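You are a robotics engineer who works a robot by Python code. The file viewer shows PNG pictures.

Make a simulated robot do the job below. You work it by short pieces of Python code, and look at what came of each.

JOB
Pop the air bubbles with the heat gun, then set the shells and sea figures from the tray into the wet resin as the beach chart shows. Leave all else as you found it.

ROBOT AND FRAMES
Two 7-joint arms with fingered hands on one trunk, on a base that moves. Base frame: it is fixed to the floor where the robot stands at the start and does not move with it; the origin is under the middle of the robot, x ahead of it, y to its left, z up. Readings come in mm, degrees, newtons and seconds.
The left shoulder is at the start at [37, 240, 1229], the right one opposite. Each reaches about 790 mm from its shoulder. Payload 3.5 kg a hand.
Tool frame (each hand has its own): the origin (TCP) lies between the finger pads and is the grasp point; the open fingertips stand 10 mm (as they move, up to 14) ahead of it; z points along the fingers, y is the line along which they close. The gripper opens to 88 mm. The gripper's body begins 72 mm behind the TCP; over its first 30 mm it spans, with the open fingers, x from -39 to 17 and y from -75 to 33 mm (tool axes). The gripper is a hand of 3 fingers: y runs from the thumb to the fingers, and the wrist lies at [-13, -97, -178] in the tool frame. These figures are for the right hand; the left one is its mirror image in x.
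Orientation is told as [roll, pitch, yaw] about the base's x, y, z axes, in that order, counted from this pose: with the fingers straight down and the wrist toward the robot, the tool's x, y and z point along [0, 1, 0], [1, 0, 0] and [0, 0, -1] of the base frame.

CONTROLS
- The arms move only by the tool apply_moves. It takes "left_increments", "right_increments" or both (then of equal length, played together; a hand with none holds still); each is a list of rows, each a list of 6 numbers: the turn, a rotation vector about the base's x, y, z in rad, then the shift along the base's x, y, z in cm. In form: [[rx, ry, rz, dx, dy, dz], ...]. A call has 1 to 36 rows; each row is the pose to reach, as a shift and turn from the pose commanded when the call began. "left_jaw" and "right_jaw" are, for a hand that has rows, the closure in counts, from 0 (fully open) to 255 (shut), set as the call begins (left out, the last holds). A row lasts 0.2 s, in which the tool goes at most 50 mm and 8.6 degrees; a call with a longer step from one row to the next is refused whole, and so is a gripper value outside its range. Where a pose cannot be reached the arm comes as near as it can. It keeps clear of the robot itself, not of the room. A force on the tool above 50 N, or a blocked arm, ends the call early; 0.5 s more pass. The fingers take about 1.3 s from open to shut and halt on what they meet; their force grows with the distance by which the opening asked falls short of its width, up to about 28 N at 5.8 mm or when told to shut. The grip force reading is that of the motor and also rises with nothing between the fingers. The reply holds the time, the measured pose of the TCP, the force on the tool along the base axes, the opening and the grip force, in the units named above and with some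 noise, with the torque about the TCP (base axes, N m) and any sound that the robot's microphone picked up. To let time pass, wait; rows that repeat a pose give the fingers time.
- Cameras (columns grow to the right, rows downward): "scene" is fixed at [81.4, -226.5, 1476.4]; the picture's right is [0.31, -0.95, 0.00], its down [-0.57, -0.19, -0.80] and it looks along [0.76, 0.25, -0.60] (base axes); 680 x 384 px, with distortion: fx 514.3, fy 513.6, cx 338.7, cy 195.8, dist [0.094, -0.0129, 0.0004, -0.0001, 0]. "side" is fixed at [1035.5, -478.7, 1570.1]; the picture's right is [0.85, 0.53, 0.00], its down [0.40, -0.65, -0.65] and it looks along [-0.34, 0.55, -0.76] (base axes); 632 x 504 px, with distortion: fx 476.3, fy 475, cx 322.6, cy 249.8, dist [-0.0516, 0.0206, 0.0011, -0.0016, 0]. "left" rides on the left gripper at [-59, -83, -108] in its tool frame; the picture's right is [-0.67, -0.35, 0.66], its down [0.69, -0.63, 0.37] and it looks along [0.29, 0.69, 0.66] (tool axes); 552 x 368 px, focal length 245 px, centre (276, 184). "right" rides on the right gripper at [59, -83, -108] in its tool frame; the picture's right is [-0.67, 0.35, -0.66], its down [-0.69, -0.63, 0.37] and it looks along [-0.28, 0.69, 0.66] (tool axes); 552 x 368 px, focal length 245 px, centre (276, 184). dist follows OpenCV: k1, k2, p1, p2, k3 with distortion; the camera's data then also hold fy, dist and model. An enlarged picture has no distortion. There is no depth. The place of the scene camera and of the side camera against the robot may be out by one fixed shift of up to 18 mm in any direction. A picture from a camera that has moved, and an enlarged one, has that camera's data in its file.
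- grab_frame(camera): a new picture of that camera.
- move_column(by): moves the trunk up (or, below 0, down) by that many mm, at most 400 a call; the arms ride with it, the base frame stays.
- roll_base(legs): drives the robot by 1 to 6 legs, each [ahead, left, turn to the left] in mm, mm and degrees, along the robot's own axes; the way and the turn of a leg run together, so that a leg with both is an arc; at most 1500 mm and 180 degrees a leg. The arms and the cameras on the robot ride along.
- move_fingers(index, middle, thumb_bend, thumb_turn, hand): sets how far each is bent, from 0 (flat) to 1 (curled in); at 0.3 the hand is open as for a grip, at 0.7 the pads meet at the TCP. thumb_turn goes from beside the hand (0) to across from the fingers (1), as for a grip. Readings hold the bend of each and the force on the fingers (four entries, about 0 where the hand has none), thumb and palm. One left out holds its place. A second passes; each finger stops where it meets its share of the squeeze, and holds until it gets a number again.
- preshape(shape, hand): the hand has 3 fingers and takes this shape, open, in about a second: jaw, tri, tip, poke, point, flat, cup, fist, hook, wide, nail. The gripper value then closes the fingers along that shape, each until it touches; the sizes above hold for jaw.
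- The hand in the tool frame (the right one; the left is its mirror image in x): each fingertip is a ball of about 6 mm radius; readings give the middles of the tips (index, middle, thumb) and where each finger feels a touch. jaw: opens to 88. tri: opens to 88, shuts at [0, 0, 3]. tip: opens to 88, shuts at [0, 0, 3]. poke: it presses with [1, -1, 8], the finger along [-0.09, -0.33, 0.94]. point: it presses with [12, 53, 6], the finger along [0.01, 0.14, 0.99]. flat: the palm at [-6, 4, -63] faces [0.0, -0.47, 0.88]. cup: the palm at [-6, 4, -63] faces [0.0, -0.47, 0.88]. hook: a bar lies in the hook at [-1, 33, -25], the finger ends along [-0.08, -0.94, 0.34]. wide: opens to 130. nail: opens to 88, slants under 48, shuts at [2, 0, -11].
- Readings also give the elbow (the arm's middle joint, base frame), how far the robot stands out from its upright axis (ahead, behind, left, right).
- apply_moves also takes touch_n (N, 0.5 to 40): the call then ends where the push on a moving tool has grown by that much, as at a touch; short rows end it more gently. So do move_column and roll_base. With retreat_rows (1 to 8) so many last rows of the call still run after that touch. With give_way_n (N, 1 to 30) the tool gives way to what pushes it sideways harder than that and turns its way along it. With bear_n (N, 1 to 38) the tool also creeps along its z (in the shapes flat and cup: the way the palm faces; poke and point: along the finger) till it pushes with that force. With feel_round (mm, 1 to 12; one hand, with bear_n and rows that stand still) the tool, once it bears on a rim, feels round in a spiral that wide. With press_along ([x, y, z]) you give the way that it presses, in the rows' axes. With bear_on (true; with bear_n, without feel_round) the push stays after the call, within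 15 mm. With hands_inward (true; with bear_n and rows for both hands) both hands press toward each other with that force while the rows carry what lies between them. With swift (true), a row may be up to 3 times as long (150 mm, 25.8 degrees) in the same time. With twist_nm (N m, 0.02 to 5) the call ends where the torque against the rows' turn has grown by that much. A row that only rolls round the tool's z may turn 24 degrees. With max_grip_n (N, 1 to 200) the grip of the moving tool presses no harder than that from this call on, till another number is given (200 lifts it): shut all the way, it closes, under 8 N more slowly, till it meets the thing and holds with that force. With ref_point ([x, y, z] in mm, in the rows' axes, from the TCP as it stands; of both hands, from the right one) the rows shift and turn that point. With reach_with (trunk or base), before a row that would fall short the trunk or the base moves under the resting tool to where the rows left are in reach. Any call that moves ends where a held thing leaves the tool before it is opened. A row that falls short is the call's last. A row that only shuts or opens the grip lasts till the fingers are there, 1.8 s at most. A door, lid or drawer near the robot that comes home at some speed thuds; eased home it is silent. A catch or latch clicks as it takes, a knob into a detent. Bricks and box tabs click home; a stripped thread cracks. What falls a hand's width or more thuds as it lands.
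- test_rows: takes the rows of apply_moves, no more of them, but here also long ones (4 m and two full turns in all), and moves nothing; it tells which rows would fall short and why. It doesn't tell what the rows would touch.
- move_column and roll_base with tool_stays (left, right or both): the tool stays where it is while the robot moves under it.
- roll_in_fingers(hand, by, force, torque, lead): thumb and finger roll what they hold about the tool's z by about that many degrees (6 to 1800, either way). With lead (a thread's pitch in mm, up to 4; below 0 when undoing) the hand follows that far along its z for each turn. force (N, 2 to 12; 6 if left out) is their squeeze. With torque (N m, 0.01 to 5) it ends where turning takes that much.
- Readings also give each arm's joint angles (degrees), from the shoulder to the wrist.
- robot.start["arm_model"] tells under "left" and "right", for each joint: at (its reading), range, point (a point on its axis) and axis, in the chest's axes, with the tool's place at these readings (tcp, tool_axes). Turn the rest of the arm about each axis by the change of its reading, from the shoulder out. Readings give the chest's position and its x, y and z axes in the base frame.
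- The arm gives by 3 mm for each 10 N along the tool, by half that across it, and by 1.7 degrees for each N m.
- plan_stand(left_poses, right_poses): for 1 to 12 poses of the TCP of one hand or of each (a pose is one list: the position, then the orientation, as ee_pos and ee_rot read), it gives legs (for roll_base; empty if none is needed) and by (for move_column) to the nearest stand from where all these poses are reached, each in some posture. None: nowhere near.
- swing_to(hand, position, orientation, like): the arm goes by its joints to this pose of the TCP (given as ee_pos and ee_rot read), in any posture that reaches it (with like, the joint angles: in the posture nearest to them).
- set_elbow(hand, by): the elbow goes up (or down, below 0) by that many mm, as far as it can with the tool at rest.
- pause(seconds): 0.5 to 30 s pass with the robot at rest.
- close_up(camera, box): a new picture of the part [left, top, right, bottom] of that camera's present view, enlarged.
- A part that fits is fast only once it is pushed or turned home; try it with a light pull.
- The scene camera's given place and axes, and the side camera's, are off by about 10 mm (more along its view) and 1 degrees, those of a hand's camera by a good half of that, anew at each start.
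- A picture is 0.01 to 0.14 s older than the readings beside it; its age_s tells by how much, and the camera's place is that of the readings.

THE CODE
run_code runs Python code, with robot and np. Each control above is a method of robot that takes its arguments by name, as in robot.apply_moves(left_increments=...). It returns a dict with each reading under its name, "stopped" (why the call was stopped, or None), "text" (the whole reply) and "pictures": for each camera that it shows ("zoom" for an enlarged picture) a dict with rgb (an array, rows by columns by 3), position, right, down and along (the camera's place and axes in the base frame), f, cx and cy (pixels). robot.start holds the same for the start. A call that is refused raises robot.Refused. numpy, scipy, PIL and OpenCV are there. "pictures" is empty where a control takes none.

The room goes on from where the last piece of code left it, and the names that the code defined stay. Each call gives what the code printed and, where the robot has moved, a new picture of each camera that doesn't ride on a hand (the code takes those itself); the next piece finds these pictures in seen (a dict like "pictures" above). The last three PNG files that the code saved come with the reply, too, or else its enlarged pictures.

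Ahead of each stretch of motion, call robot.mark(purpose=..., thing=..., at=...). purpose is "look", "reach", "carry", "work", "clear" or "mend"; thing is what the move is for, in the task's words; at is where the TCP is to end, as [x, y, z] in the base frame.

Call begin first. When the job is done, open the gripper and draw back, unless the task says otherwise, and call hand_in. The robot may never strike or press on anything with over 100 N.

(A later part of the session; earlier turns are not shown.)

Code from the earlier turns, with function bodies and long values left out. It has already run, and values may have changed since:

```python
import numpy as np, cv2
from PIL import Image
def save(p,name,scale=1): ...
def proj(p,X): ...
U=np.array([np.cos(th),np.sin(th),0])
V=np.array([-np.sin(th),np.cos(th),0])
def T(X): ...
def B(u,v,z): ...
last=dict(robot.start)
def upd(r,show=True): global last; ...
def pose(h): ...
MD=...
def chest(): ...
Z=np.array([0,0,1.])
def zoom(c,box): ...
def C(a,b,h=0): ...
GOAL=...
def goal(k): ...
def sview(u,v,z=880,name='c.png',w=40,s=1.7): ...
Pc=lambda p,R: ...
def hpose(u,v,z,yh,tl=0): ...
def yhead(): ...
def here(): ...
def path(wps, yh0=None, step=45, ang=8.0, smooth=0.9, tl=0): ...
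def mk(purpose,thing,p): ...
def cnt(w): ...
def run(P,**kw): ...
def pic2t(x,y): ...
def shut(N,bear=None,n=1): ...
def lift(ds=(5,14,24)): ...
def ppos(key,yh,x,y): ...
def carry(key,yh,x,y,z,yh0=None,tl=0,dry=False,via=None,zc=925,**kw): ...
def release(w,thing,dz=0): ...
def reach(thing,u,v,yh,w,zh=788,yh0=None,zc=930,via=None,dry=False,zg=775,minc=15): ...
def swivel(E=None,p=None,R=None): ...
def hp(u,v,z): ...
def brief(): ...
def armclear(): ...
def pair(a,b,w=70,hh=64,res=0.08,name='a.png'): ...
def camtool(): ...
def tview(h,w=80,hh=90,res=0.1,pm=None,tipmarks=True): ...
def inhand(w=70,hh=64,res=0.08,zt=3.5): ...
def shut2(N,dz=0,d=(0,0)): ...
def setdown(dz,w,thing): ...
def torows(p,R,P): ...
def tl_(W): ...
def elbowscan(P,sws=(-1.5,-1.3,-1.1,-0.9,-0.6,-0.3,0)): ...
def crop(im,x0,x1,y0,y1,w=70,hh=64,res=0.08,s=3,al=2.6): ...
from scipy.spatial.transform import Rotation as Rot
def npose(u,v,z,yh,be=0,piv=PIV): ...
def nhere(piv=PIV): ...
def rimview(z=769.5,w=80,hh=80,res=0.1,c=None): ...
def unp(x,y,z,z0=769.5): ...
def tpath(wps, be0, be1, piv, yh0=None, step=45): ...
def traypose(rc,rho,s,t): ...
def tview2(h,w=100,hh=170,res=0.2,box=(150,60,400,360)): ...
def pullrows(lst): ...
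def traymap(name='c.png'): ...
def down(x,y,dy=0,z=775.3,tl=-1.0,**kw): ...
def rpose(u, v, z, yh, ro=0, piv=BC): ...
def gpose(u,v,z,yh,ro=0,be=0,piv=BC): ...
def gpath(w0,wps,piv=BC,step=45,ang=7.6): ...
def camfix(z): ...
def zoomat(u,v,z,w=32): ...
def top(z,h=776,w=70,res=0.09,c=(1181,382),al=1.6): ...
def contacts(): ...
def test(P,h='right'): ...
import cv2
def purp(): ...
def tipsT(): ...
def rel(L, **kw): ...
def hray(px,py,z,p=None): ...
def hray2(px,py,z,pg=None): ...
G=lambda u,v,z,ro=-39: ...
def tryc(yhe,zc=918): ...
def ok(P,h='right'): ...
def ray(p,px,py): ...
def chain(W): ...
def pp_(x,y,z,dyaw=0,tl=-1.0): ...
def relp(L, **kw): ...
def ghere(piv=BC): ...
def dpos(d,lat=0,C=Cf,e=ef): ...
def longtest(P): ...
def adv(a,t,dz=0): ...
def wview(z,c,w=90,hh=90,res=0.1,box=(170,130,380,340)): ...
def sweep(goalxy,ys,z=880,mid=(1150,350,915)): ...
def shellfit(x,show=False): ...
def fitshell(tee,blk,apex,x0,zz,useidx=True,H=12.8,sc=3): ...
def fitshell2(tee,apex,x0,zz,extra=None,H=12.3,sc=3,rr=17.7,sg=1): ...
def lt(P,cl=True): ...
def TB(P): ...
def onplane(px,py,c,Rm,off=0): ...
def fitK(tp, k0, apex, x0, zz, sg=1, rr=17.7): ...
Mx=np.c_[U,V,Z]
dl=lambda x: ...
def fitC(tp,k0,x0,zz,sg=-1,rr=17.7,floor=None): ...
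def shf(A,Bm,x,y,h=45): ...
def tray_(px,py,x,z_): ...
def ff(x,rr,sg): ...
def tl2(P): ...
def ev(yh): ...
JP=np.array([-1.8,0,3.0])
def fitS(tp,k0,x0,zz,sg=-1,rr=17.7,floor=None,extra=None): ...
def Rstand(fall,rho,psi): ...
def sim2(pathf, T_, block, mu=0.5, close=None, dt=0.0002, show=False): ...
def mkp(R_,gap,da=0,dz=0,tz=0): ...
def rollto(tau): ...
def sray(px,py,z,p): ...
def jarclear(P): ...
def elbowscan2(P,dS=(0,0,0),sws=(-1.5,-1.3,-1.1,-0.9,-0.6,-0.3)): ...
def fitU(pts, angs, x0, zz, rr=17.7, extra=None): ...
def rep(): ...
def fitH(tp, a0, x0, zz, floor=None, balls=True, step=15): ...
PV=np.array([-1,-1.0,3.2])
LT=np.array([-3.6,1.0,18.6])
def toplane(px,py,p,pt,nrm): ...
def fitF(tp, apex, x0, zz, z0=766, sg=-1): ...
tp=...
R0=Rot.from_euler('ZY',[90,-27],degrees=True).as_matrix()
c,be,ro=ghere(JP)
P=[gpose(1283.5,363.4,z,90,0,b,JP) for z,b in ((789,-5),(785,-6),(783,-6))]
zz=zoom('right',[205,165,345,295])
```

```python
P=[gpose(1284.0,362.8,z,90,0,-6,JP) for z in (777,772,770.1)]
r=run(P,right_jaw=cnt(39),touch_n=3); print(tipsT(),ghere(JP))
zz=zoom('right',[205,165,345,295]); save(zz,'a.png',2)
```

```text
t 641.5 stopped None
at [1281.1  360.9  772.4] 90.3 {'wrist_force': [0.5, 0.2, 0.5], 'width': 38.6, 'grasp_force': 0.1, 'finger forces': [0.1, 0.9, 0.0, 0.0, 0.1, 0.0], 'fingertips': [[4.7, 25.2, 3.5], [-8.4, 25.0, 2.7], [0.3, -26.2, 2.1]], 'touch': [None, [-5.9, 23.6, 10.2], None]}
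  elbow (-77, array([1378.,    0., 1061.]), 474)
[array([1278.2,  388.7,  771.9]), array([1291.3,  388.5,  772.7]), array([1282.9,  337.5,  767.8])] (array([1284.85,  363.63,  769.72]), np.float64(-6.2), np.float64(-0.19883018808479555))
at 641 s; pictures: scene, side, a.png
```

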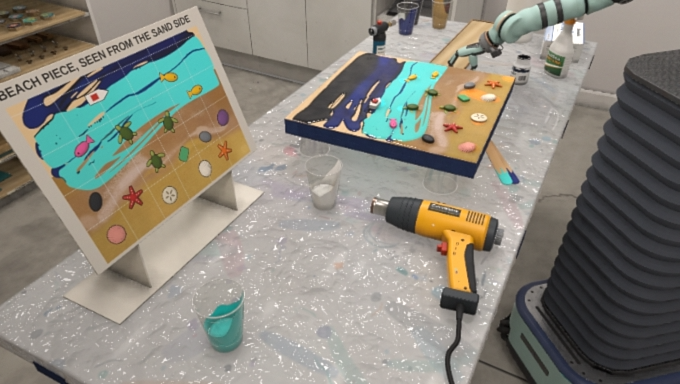

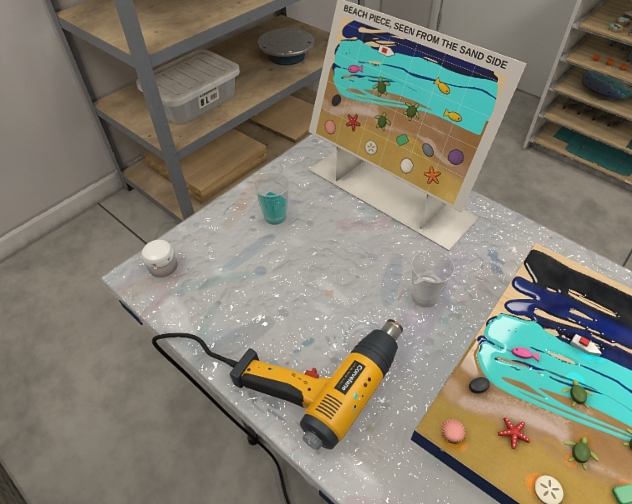

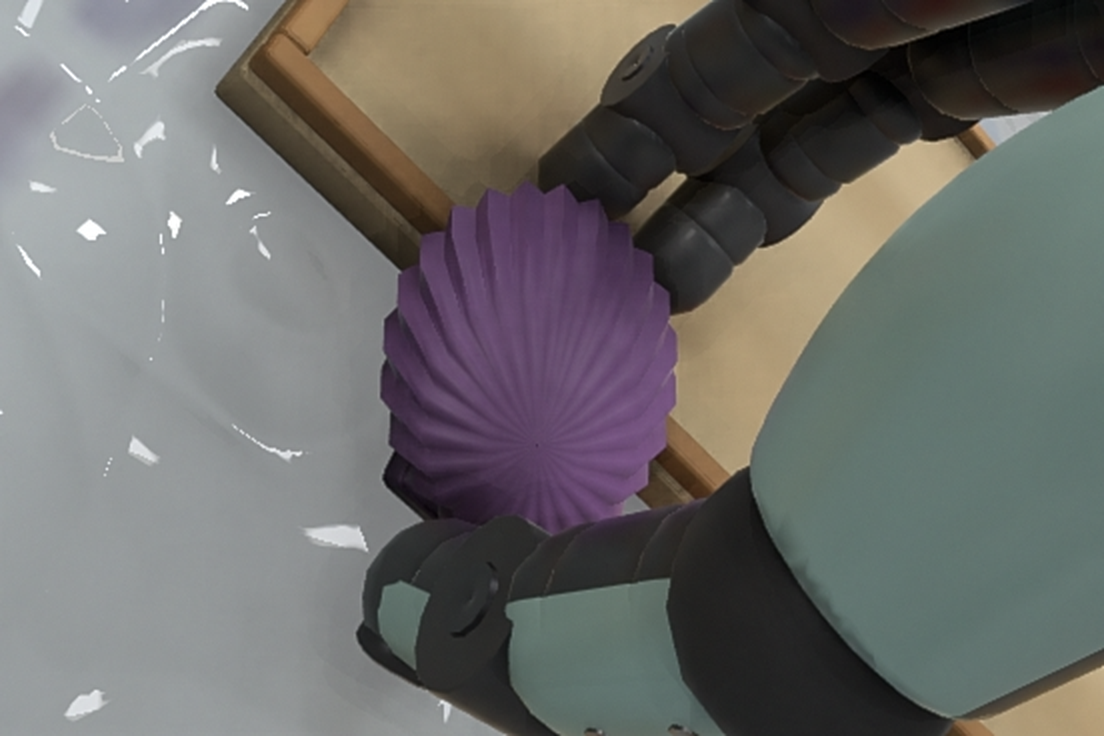

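```python
mk('work','purple shell',gpose(1284,357.5,772.6,90,0,-6,JP)[0])
r=rel([(-0.3,-0.5,1.0),(-0.5,-1.5,1.2),(-0.5,-2.5,1.5),(-0.5,-3.5,1.9),(-0.5,-4.5,2.3),(-0.5,-5.3,2.8)],right_jaw=cnt(27),max_grip_n=1.6); print(tipsT()); contacts()
zz=zoom('right',[205,165,345,295]); save(zz,'a.png',2)
```

```text
at [1280.5  358.   773.2] 90.3 {'wrist_force': [-0.9, 0.1, -0.3], 'width': 29.0, 'grasp_force': 1.2, 'finger forces': [0.2, 0.0, 0.1, 0.0, 0.2, 0.1], 'fingertips': [[5.6, 20.9, 3.3], [-8.9, 19.7, 2.9], [0.4, -20.9, 2.4]], 'touch': [None, [-5.9, 23.6, 10.2], None]}
  elbow (-77, array([1376.,   -1., 1062.]), 471)
[array([1276.9,  381.5,  772.4]), array([1291.4,  380.3,  772.8]), array([1282.2,  339.8,  768.9])]
at 643 s; pictures: scene, side, a.png
```

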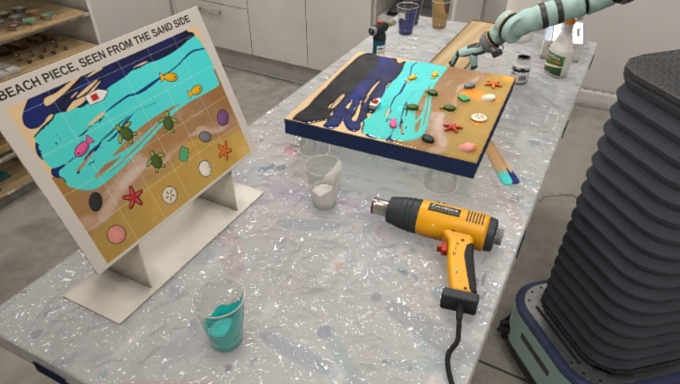

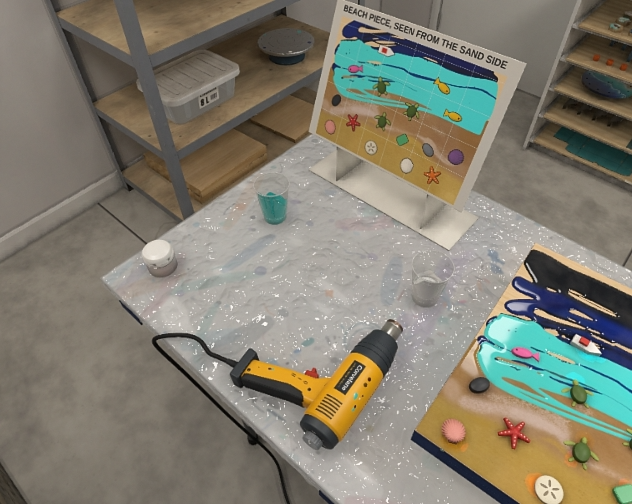

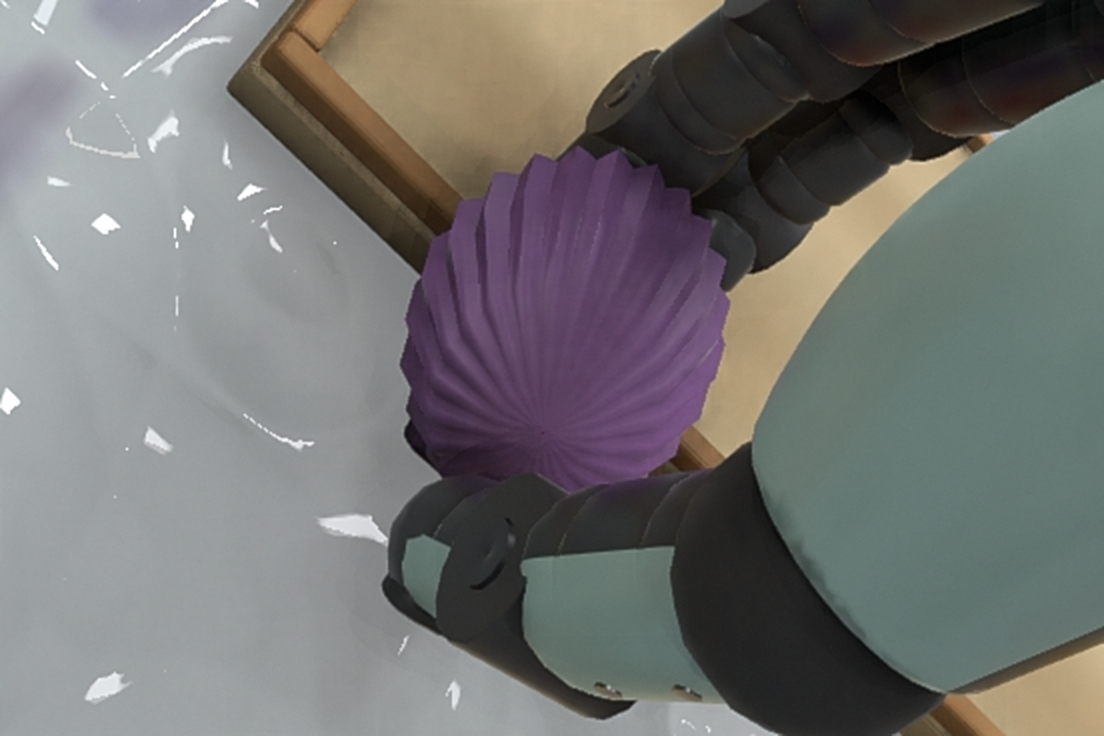

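```python
mk('work','purple shell',gpose(1284,353.5,775.5,90,0,-7,JP)[0])
r=rel([(0,-0.8,2.0),(0,-1.8,3.6),(0,-3.0,4.4),(0,-4.2,4.7),(0,-5.4,4.7),(0,-6.5,4.7)],right_jaw=cnt(17),max_grip_n=1.6); print(tipsT()); contacts()
zz=zoom('right',[205,165,345,295]); save(zz,'a.png',2)
```

```text
at [1280.3  354.9  778.8] 90.4 {'wrist_force': [-0.7, -0.7, -0.4], 'width': 19.7, 'grasp_force': 1.7, 'finger forces': [0.0, 0.0, 0.0, 0.0, 0.1, 0.0], 'fingertips': [[5.0, 15.2, 2.5], [-8.4, 16.1, 2.8], [-0.1, -14.5, 1.6]], 'touch': [None, [-5.9, 23.6, 10.2], None]}
  elbow (-77, array([1379.,   -4., 1064.]), 466)
[array([1277.2,  372.6,  778.2]), array([1290.6,  373.6,  778.1]), array([1282.5,  343. ,  776. ])]
at 644 s; pictures: scene, side, a.png
```

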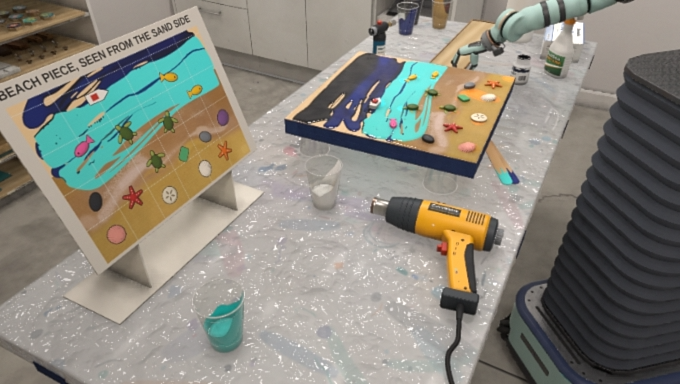

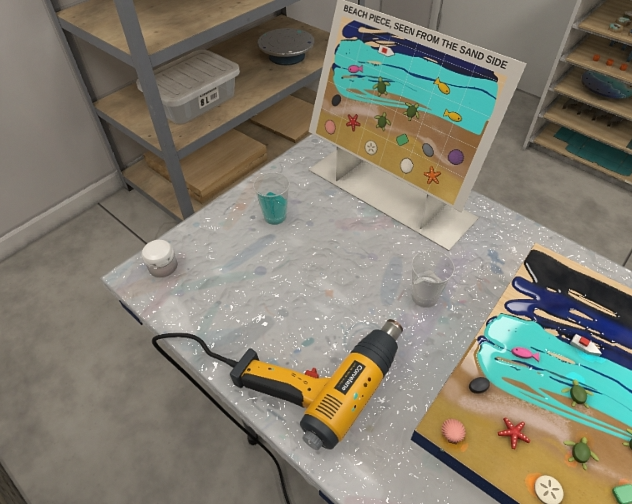

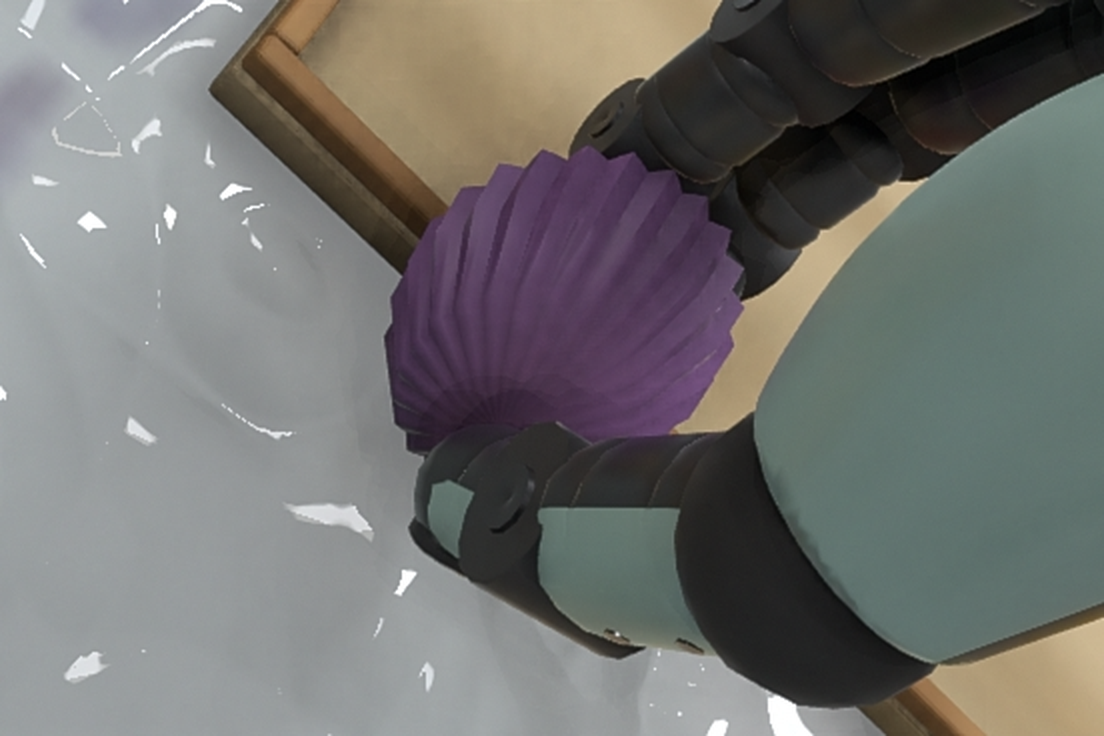

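```python
tp=np.array([(462,187),(501,164),(544,150),(588,146),(633,152),(673,169),(707,196),(731,229),(744,267),(744,306),(734,345)],float)/2
R0=Rot.from_euler('ZY',[90,-60],degrees=True).as_matrix()
for k0 in (-6,-7,-5):
    c_,Rm=fitK(tp,k0,np.array([494,419])/2,(np.array([1283,362,778.]),R0),zz,sg=-1)
    print(' fan edge',(c_+17.7*Rm[:,0]).round(1),'hinge',(c_-20.5*Rm[:,0]).round(1),'tilt',np.degrees(np.arccos(Rm[2,2])).round(),'balls',[((t-c_)@Rm).round(1) for t in tipsT()])
```

```text
c [1283.2  368.1  776.4] fan dir [-0.01  0.37  0.93] dome dir [-0.02 -0.93  0.37] rest [11.3 11.4] rms 0.63
 fan edge [1282.9  374.7  792.8] hinge [1283.5  360.5  757.4] tilt 68.0 balls [array([ 3.4,  6. , -3.3]), array([ 3.5, -7.4, -4.6]), array([-9.7,  0.3, 23.2])]
c [1282.4  368.4  776.6] fan dir [-0.26  0.26  0.93] dome dir [ 0.01 -0.96  0.27] rest [12.6  9.3] rms 2.04
 fan edge [1277.8  372.9  793.1] hinge [1287.8  363.1  757.6] tilt 74.0 balls [array([ 3.9,  4.3, -3.7]), array([ 0.6, -8.7, -4.5]), array([-7.2,  2.2, 24.2])]
c [1282.2  365.5  778. ] fan dir [0.26 0.45 0.86] dome dir [ 0.02 -0.89  0.46] rest [10.6 13.3] rms 0.58
 fan edge [1286.8  373.5  793.2] hinge [1276.9  356.4  760.5] tilt 63.0 balls [array([ 2. ,  5.6, -6.3]), array([ 5.8, -7.2, -7. ]), array([-11.8,  -3. ,  19.1])]
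at 644 s; pictures: none, as the robot has not moved
```

```python
r=rel([(0,-1,0),(0,-2,-0.2),(0,-3,-0.6),(0,-3.6,-1.2),(0,-3.8,-1.4)],right_jaw=255,max_grip_n=1.6); print(tipsT()); contacts()
zz=zoom('right',[205,165,345,295]); save(zz,'a.png',2)
```

```text
at [1281.9  351.1  778. ] 90.4 {'wrist_force': [1.2, 0.1, 2.2], 'width': 8.3, 'grasp_force': 2.1, 'finger forces': [1.4, 0.9, 0.0, 0.1, 1.7, 0.0], 'fingertips': [[4.6, 11.2, 3.6], [-9.0, 9.2, 4.4], [-0.3, -10.1, 3.2]], 'touch': [[5.2, 9.0, 5.9], [-8.5, 5.3, 3.5], [-0.3, -5.3, 3.9]]}
  elbow (-77, array([1379.,   -8., 1062.]), 465)
[array([1279.3,  365. ,  775.9]), array([1292.9,  363.2,  774.9]), array([1284.3,  343.8,  774. ])]
0 [ 0.6 -2.2  2.3] world -0.6 -1.9 -2.5
2 [0.  4.8 0.7] world -0.0 4.8 -0.2
at 645 s; pictures: scene, side, a.png
```

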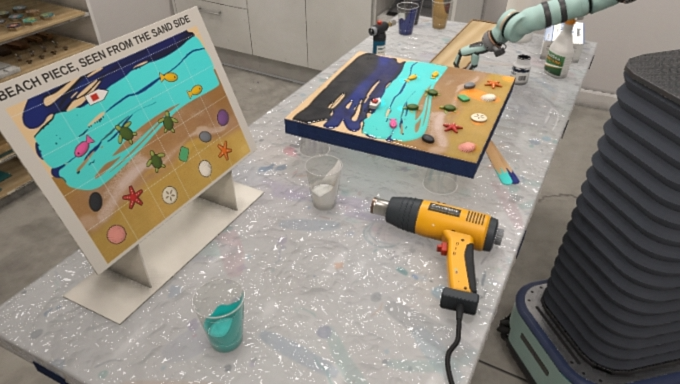

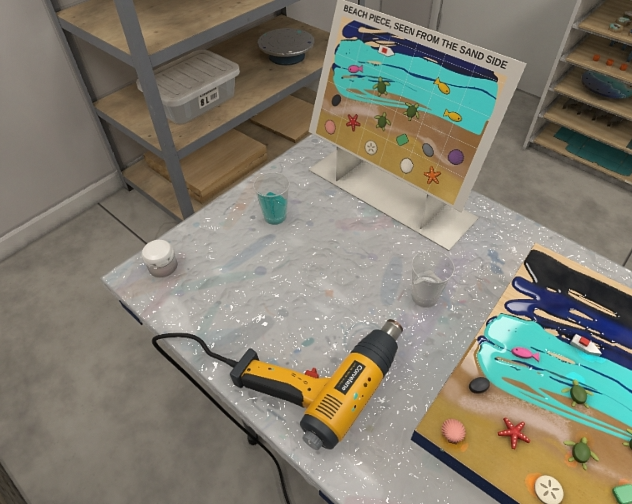

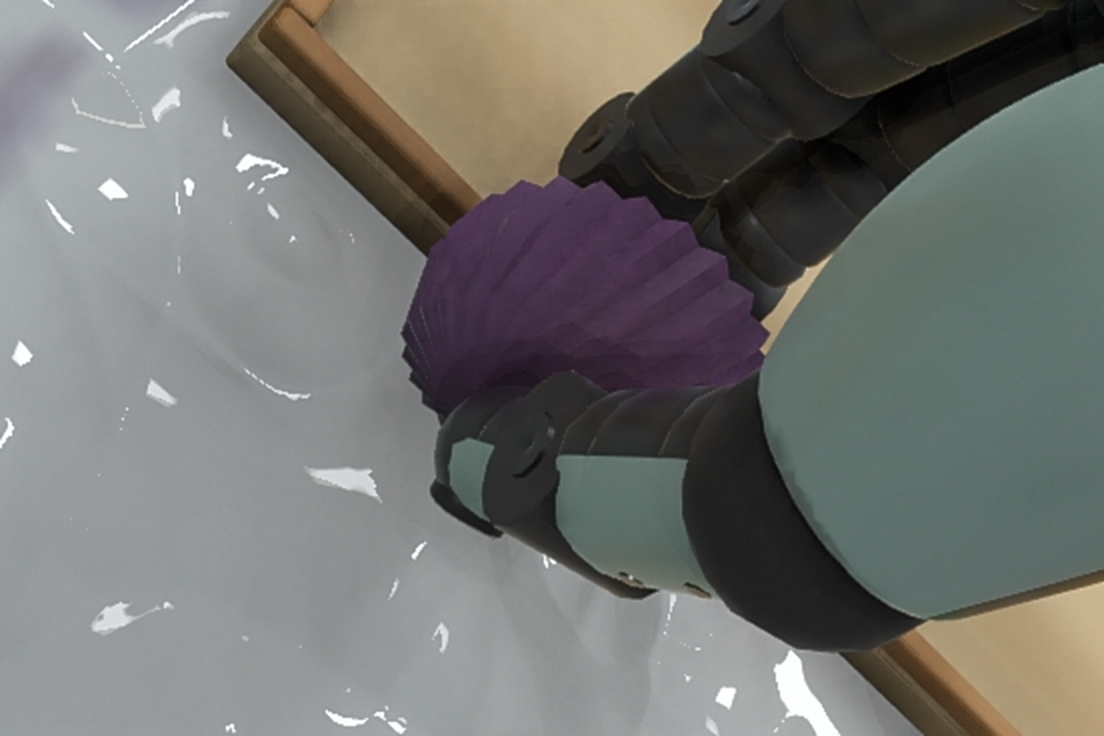

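```python
tp=np.array([(491,196),(523,180),(560,176),(601,181),(645,197),(688,222),(725,257),(754,295),(769,334)],float)/2
Rs=Rstand(90,88,180); print(Rs.round(2))
for a0 in (60,75,90):
    cH,RH=fitH(tp,a0,(np.array([1284,358,780.]),Rs),zz,floor=760)
print(LT,PV)
```

```text
[[-0.   -1.   -0.  ]
 [ 0.03  0.   -1.  ]
 [ 1.   -0.    0.03]]
centre [1285.4  358.   781.3] tilt 84 fall 79 psi 144 rms 0.41 in tool [-1.5  4.8 -2.5] balls [array([-0.5,  9.4, -5.1]), array([-9.5, -1. , -5.7]), array([-5.5,  2.2, 14.9])] apex px [533. 474.]
centre [1285.3  357.8  781.6] tilt 84 fall 79 psi 159 rms 0.41 in tool [-1.4  4.6 -2.8] balls [array([-3.2,  9.1, -5.3]), array([-9.2, -3.3, -5.9]), array([-6.1,  0.7, 14.7])] apex px [509. 458.]
centre [1285.4  357.8  781.5] tilt 84 fall 79 psi 174 rms 0.4 in tool [-1.5  4.6 -2.7] balls [array([-5.4,  7.9, -5.3]), array([-8. , -5.6, -5.9]), array([-6. , -0.9, 14.7])] apex px [488. 439.]
[-3.6  1.  18.6] [-1.  -1.   3.2]
at 645 s; pictures: none, as the robot has not moved
```

```python
p,R=pose('right')
Rsh=Rstand(80,84,176); csh=np.array([1285.4,357.8,781.0])
Rin=R.T@(Mx@Rsh); cin=R.T@(TB(csh[None])[0]-p); hin=cin-20.5*Rin[:,0]
print(Rin.round(2),cin.round(1),hin.round(1))
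for k in GOAL: print(k,np.round(goal(k),1))
def spose(H,head,lean,Rin=Rin,hin=hin):
    Rw=Mx@Rstand(head,90-lean,180); Rt=Rw@Rin.T
    return B(*H)-Rt@hin,Rt
gu,gv,gh=goal('purple'); H=np.array([gu,gv])-16.5*ev(gh)
pf,Rf=spose((H[0],H[1],874),gh,33)
print(T(pf),'yh',np.degrees(np.arctan2(Rf[:,1]@V,Rf[:,1]@U)),'be',np.degrees(np.arcsin(-(Rf[:,1]@Z))),'ro',np.degrees(np.arcsin(Rf[:,0]@Z)))
print([T(pf+Rf@np.array(f)).round(1) for f in last['right_fingertips']], 'wrist',T(pf+Rf@np.array([-13,-97,-178])))
```

```text
[[ 0.05  0.98  0.18]
 [ 0.22  0.16 -0.96]
 [-0.97  0.08 -0.21]] [-1.5  4.6 -2.2] [-2.5  0.  17.8]
dollar [853.4 189.1  40. ]
rstar [775.  226.4   8.4]
ostar [1042.8  208.1  -22. ]
pink [709.7 180.  116. ]
white [968.1 197.2  94. ]
purple [1076.5  281.1   44. ]
bpeb [703.8 256.3  66. ]
gpeb [1003.8  261.9  -26. ]
glass [929.7 251.6  51. ]
T3 [858.2 266.8  94. ]
T1 [823.3 344.9 125. ]
T2 [924.1 326.7  67. ]
Y1 [979.  410.8 -17. ]
Y2 [1032.4  364.4    4. ]
pfish [727.4 353.3 204. ]
boat [796.4 428.1   4. ]
[1068.26  274.47  890.87] yh 54.072338337819566 be 19.838278709609856 ro 7.810966719125411
[array([1069.8,  285.2,  884.3]), array([1078.9,  275.1,  882.4]), array([1061.9,  266. ,  891.3])] wrist [1080.66  225.83 1087.7 ]
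at 645 s; pictures: none, as the robot has not moved
```

```python
c,be,ro=ghere(hin); w0=(c[0],c[1],c[2],yhead(),ro,be); print(np.round(w0,1))
PL=[gpose(c[0],c[1]-dv,c[2]+dz,w0[3],ro,be,hin) for dv,dz in ((0.5,3),(1.5,9),(3,18))]
w1=(c[0],c[1]-3,c[2]+18,w0[3],ro,be)
PC=gpath(w1,[(1262,345,850,84,0,-2),(1170,305,925,68,3,9),(H[0]+3,H[1]+2,915,54,6,20),(H[0],H[1],895,54,6,20)],hin,step=36,ang=6)
PD=[gpose(H[0],H[1],z,54,6,20,hin) for z in (884,877,874)]
print(len(PC)); test(PL+PC+PD); elbowscan(PL+PC+PD); print(jarclear(PC))
ch=chest(); S=ch[0]+ch[1]@MD['right']['P'][1]; print(T(S),[round(np.linalg.norm(p+R@np.array([-13,-97,-178])-S)) for p,R in PC+PD])
print(last['right_joint angles'],[ (j['range']) for j in robot.start['arm_model']['right']['joints']] if 'joints' in robot.start['arm_model']['right'] else robot.start['arm_model']['right'].keys())
```

```text
[1286.4  355.4  760.7   90.4   -0.2   -6.1]
11
every row is in reach
right fingertips at the last pose, as now bent (base frame): [[1429.0, -116.0, 881.0], [1437.0, -127.0, 882.0], [1417.0, -133.0, 889.0]]
{-86: (44, 'sprayh1', 0), -74: (46, 'sprayh1', 1), -63: (55, 'sprayh1', 2), -52: (62, 'sprayh1', 8), -34: (69, 'navy', 0), -17: (69, 'navy', 0), 0: (69, 'navy', 0)}
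(88, 0, (-8, -45, -85))
[1152.7   -70.44 1261.68] [438, 413, 390, 370, 354, 344, 343, 351, 361, 372, 376, 380, 383, 384]
[-25.4, 43.3, 11.3, 86.0, 28.2, -37.9, 54.3] dict_keys(['at', 'range', 'point', 'axis', 'slides', 'tcp', 'tool_axes'])
at 645 s; pictures: scene, side
```

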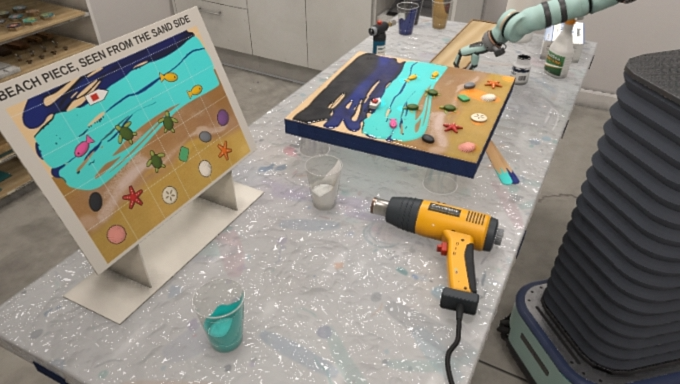

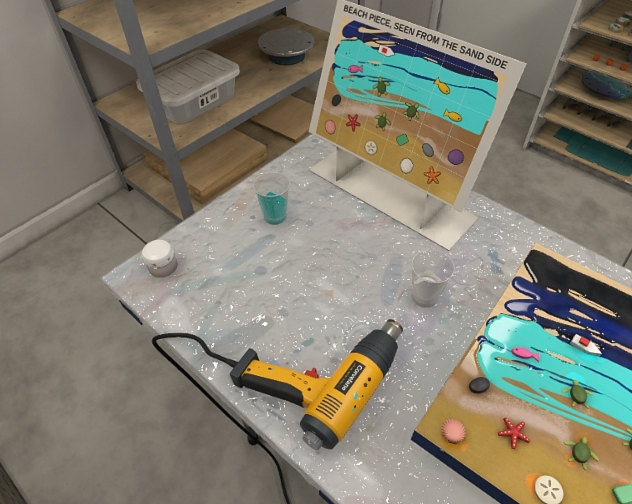

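```python
mk('carry','purple shell',PD[-1][0])
a0_=inhand()
r=run(PL); a1_=inhand()
if r and not r['stopped'] and last['right_width']>6.5:
    PC=gpath((*ghere(hin)[0],yhead(),ghere(hin)[2],ghere(hin)[1]),[(1262,345,850,84,0,-2),(1170,305,925,68,3,9),(H[0]+3,H[1]+2,915,54,6,20),(H[0],H[1],897,54,6,20)],hin,step=36,ang=6)
    r=run(PC); print(tipsT()); contacts()
pair(a1_,inhand(),name='b.png')
zz=zoom('right',[205,165,345,295]); save(zz,'a.png',2)
ps=robot.grab_frame(camera='scene')['pictures']['scene']
```

```text
t 646.5 stopped None
at [1281.5  348.4  794.1] 90.1 {'wrist_force': [0.5, -0.1, -0.4], 'width': 8.5, 'grasp_force': 1.0, 'finger forces': [0.6, 0.6, 0.0, 0.0, 1.3, 0.0], 'fingertips': [[4.6, 11.2, 3.6], [-8.8, 9.7, 2.2], [-0.3, -10.1, 3.2]], 'touch': [[5.6, 7.1, 4.1], [-9.6, 4.7, 3.2], [-0.4, -5.2, 4.1]]}
  elbow (-78, array([1389.,  -12., 1072.]), 452)
t 649.1 stopped None
at [1060.   276.9  913.9] 54.2 {'wrist_force': [1.0, -0.2, 0.0], 'width': 8.4, 'grasp_force': 2.0, 'finger forces': [0.6, 0.5, 0.0, 0.0, 1.0, 0.0], 'fingertips': [[4.6, 11.2, 3.6], [-8.8, 9.7, 2.2], [-0.3, -10.1, 3.2]], 'touch': [[5.8, 7.1, 4.4], [-9.3, 4.4, 2.6], [-0.1, -5.1, 3.8]]}
  elbow (-61, array([1297.,  129., 1081.]), 376)
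[array([1064.9,  287.5,  905.7]), array([1075.3,  279.4,  908.8]), array([1057.3,  268.6,  913.8])]
0 [ 1.2 -4.1  0.8] world -3.3 -2.7 0.5
2 [0.2 5.  0.6] world 2.5 3.7 -2.3
at 649 s; pictures: scene, side, b.png, a.png
```

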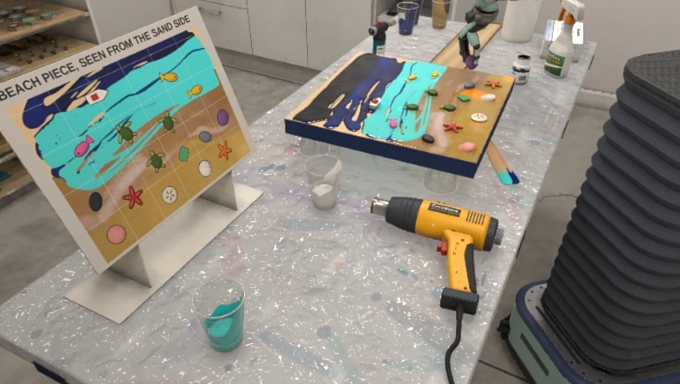

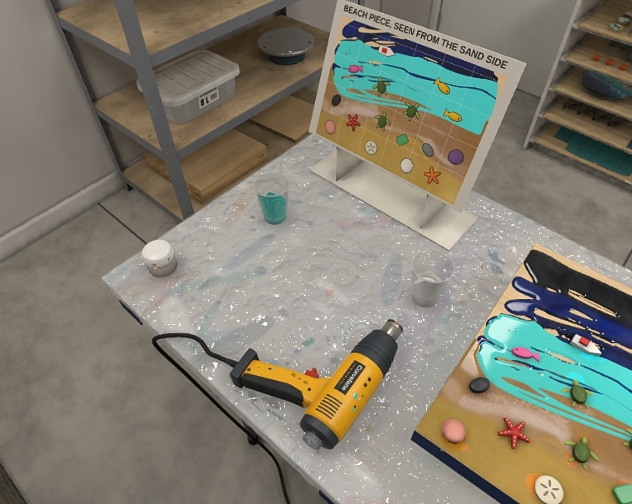

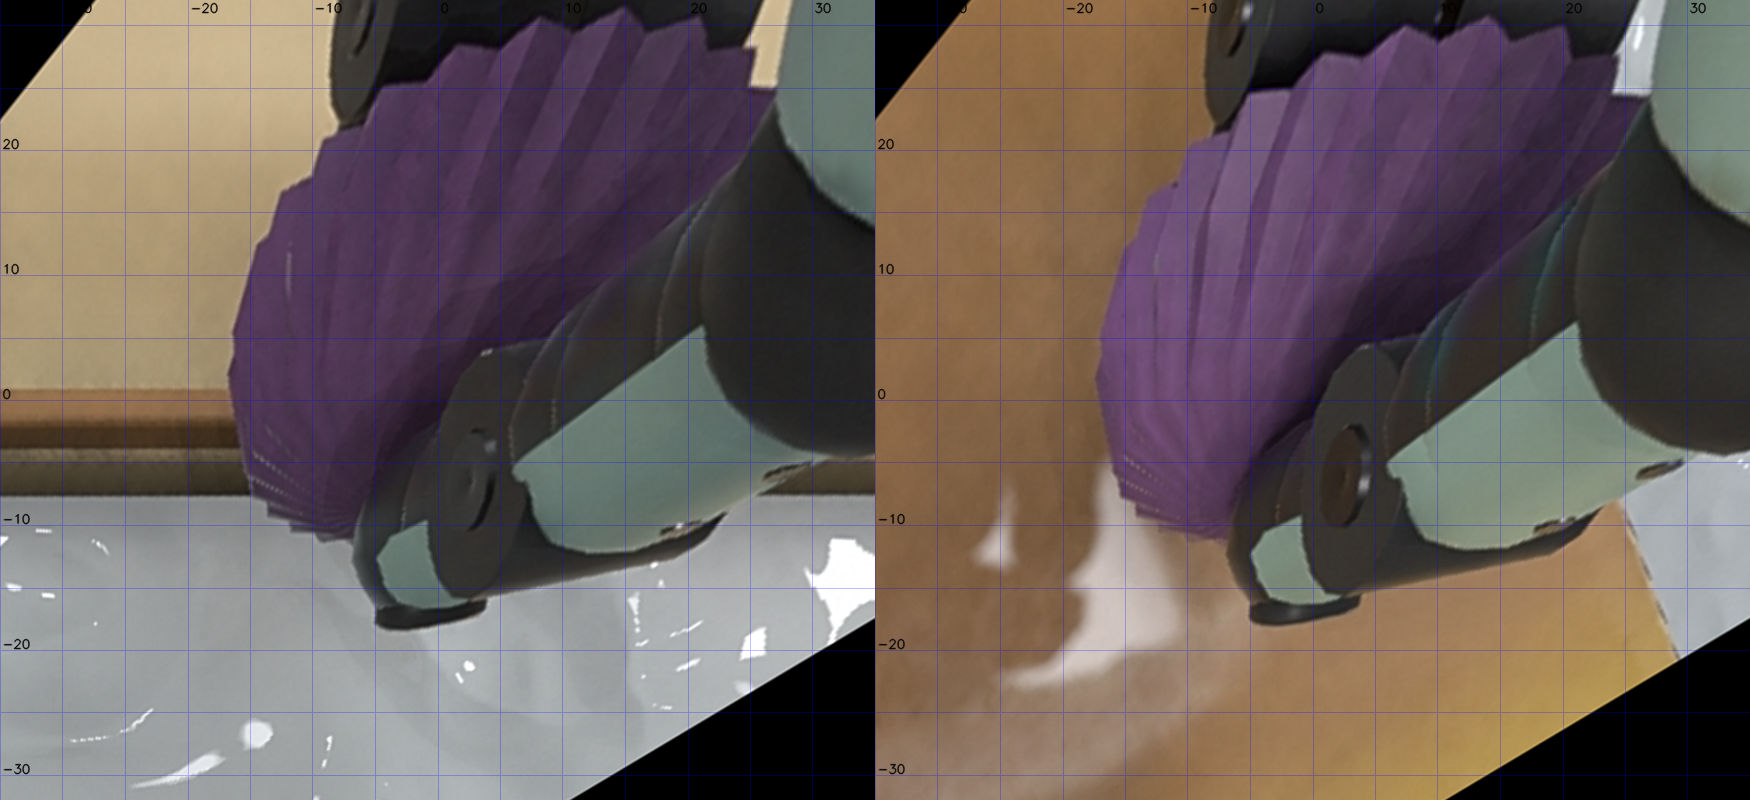

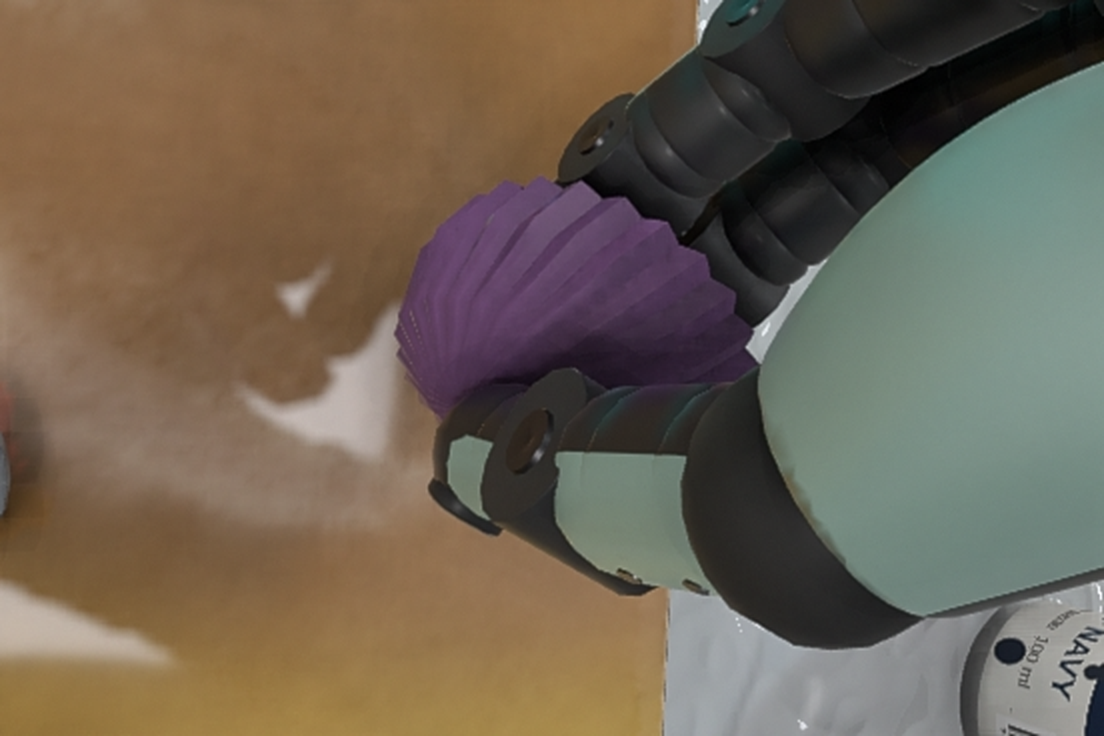

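```python
tp=np.array([(475,197),(505,181),(541,177),(582,181),(625,198),(668,223),(705,256),(735,293),(753,331)],float)/2
p,R=pose('right'); c0=T(p+R@cin); R0=Mx.T@R@Rin
cH,RH=fitH(tp,90,(c0,R0),zz)
print('hinge',(cH-20.5*RH[:,0]).round(1), ghere(hin))
for px in [(697,20),(665,600),(664,730)]: print(hray(px[0]/2,px[1]/2,874,zz))
print('canvas model edge',[T(C(a,b)).round(1) for a,b in ((455,60),(455,150),(455,250))], GOAL['purple'])
sview(1066,272,900,'c.png',w=30,s=1.7)
```

```text
centre [1066.7  282.4  915.2] tilt 107 fall 45 psi 163 rms 0.41 in tool [-0.6  5.1 -3.8] balls [array([-6.6,  7.2, -5. ]), array([-7.1, -6.3, -5.7]), array([-6.7, -1.2, 15.3])] apex px [477. 437.]
hinge [1066.9  274.1  896.4] (array([1063.  ,  270.34,  896.91]), np.float64(19.8), np.float64(-5.550066666155224))
[1109.59  329.04  874.  ]
[1114.68  246.06  874.  ]
[1116.87  228.57  874.  ]
canvas model edge [array([1115.7,  230.6,  871. ]), array([1109.4,  320.4,  871. ]), array([1102.4,  420.2,  871. ])] (416.7, 112.4, 40)
at 649 s; pictures: c.png
```

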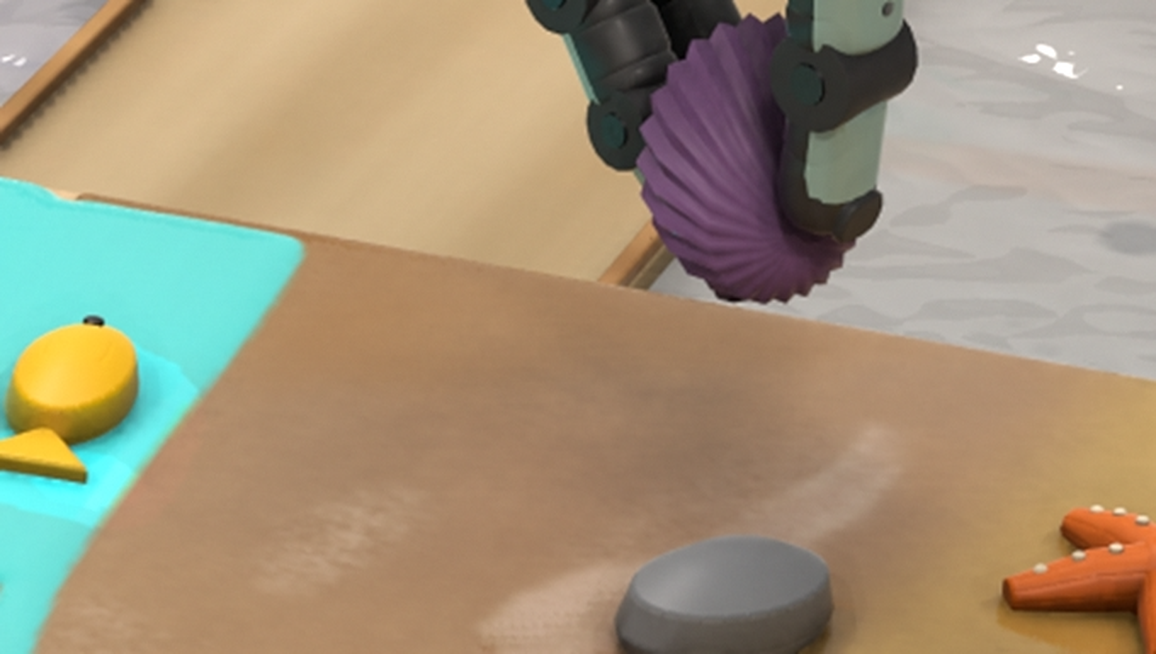

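```python
zs=sview(1066,278,912,'c.png',w=16,s=1.7)
im=np.array(Image.open('c.png')).copy()
def draw(cH,RH,col,off=(0,0)):
    a=np.radians(np.arange(24)*15); m=np.c_[17.7*np.cos(a),17.7*np.sin(a),0*a]
    m=np.vstack([m,[[-11,0,12.3],[-20.5,5.6,0],[-20.5,-5.6,0],[-20.5,5.6,7],[-20.5,-5.6,7]]])
    q=proj(zs,TB(cH+m@RH.T))*1.7+np.array(off)
    for i,x in enumerate(q): cv2.circle(im,(int(x[0]),int(x[1])),6 if i>=24 else 3,col,-1)
    return q
q=draw(cH,RH,(255,255,0))
R2=RH@Rot.from_euler('z',15,degrees=True).as_matrix(); R3=RH@Rot.from_euler('z',-15,degrees=True).as_matrix()
q2=draw(cH,R2,(0,255,0)); q3=draw(cH,R3,(0,0,255)); print(q[24:].round(),q2[24:].round(),q3[24:].round())
Image.fromarray(im).save('b.png')
```

```text
[[931. 257.]
 [845. 356.]
 [942. 310.]
 [880. 363.]
 [977. 318.]] [[ 955.  241.]
 [ 895.  340.]
 [ 981.  270.]
 [ 929.  348.]
 [1016.  277.]] [[905. 265.]
 [796. 356.]
 [896. 340.]
 [830. 364.]
 [931. 347.]]
at 649 s; pictures: c.png, b.png
```

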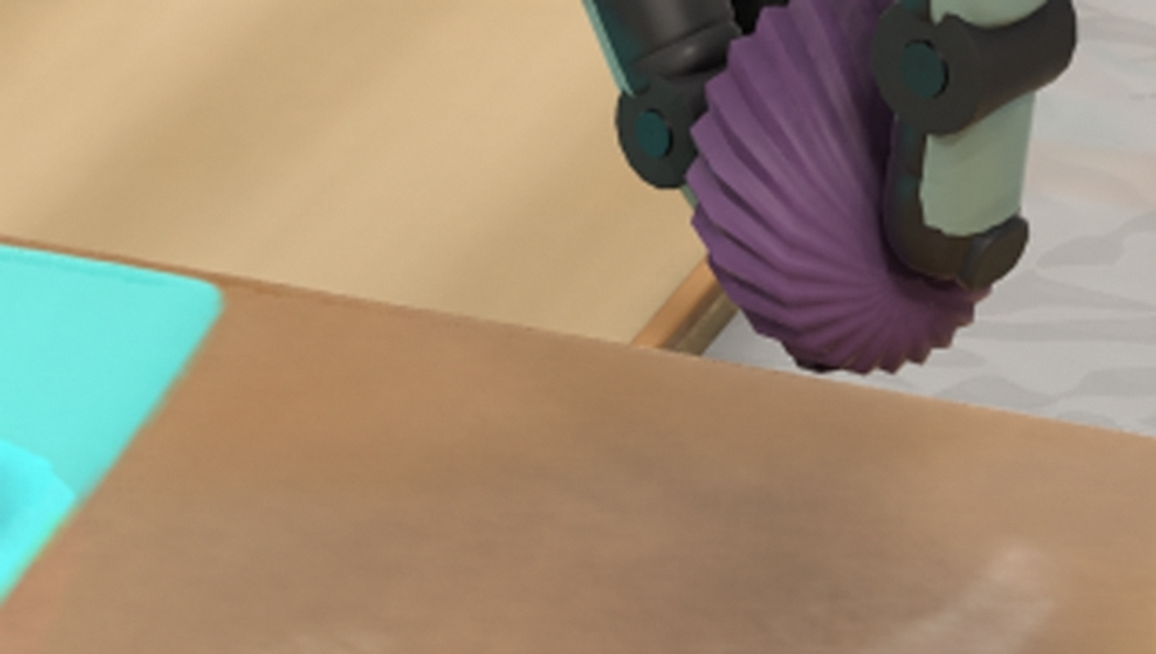

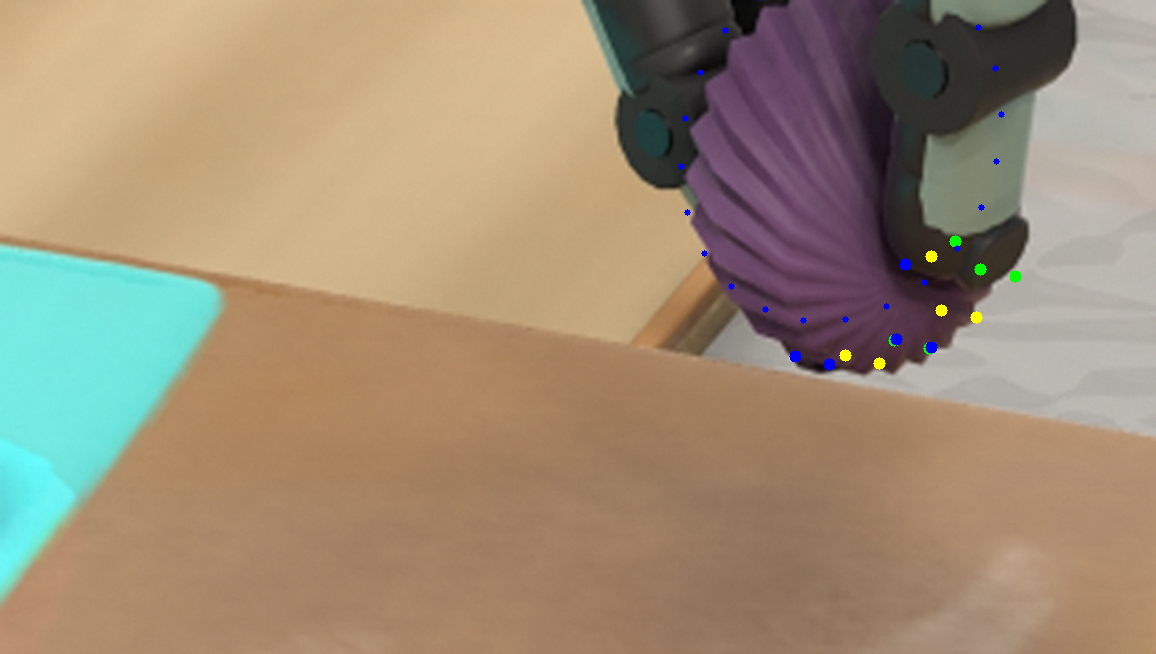

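```python
for a0 in (75,105):
    cH2,RH2=fitH(tp,a0,(c0,R0),zz); print(a0,np.degrees(Rot.from_matrix(RH2.T@R3).magnitude()))
p,R=pose('right')
Rin=R.T@(Mx@R3); cin=R.T@(TB(cH[None])[0]-p); hin=cin-20.5*Rin[:,0]; print(Rin.round(2),cin.round(1),hin.round(1))
for lean in (30,34):
    pf,Rf=spose((H[0],H[1],874),gh,lean,Rin,hin)
    print(T(pf),'yh',np.degrees(np.arctan2(Rf[:,1]@V,Rf[:,1]@U)),'be',np.degrees(np.arcsin(-(Rf[:,1]@Z))),'x up',np.degrees(np.arcsin(Rf[:,0]@Z)))
    print([T(pf+Rf@np.array(f)).round(1) for f in last['right_fingertips']], 'wrist',T(pf+Rf@np.array([-13,-97,-178])))
```

```text
centre [1066.7  282.4  915.2] tilt 107 fall 45 psi 148 rms 0.41 in tool [-0.6  5.1 -3.8] balls [array([-4.5,  8.7, -5. ]), array([-8.5, -4.3, -5.7]), array([-6.8,  0.5, 15.3])] apex px [499. 456.]
75 29.999998557125604
centre [1066.7  282.4  915.2] tilt 107 fall 45 psi 178 rms 0.41 in tool [-0.6  5.1 -3.8] balls [array([-8.2,  5.2, -5. ]), array([-5.3, -8. , -5.7]), array([-6.2, -2.9, 15.3])] apex px [460. 416.]
105 1.8633664609551947e-06
[[-0.11  0.98  0.16]
 [-0.05  0.16 -0.99]
 [-0.99 -0.12  0.03]] [-0.6  5.1 -3.8] [ 1.7  6.1 16.5]
[1067.87  271.95  891.27] yh 54.781166204394324 be 32.572070277038414 x up -1.0531369661501624
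[array([1068.5,  280.6,  882.1]), array([1079.2,  272.6,  884.4]), array([1062.3,  263.4,  894. ])] wrist [1083.51  278.3  1093.69]
[1068.72  272.78  890.95] yh 55.30633919361042 be 36.49876139947482 x up -0.26038303537000845
[array([1068.9,  281. ,  881.4]), array([1079.7,  273.1,  883.5]), array([1063.3,  264.4,  894.4])] wrist [1094.49  288.93 1091.79]
at 649 s; pictures: none, as the robot has not moved
```

```python
from scipy.spatial.transform import Slerp
p,R=pose('right'); h0=T(p+R@hin); print(h0)
pf,Rf=spose((H[0],H[1],874.6),gh,32,Rin,hin)
sl=Slerp([0,1],Rot.from_matrix([R,Rf])); P=[]
for f,z in ((0.3,893),(0.7,887),(1,881),(1,877),(1,874.6)):
    Rr=sl(f).as_matrix(); q=h0[:2]+(H-h0[:2])*f; P.append((B(q[0],q[1],z)-Rr@hin,Rr))
elbowscan(P)
mk('carry','purple shell',P[-1][0])
r=run(P); p,R=pose('right'); print(T(p+R@hin),tipsT())
zz=zoom('right',[205,165,345,295]); save(zz,'a.png',2)
sview(1070,278,885,'c.png',w=20,s=1.7)
```

```text
[1063.05  277.69  895.58]
{-86: (149, 'sprayh1', 4), -74: (115, 'sprayh1', 4), -63: (94, 'sprayh1', 4), -52: (91, 'sprayh1', 2), -34: (122, 'sprayh1', 2), -17: (118, 'canvas', 4), 0: (111, 'canvas', 4)}
t 650.4 stopped None
at [1066.   271.8  893.5] 54.8 {'wrist_force': [0.6, -0.1, -0.2], 'width': 9.9, 'grasp_force': 1.3, 'finger forces': [0.8, 0.4, 0.0, 0.0, 1.2, 0.0], 'fingertips': [[4.6, 11.2, 3.6], [-8.8, 9.7, 2.2], [0.7, -9.9, 2.6]], 'touch': [[6.2, 7.6, 4.1], [-9.4, 4.8, 2.4], [0.3, -5.2, 3.1]]}
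  elbow (-56, array([1307.,  102., 1058.]), 398)
[1065.04  269.54  875.09] [array([1069.1,  280.7,  882.8]), array([1079.9,  272.8,  885. ]), array([1062.7,  264.8,  895.7])]
at 650 s; pictures: scene, side, a.png, c.png
```

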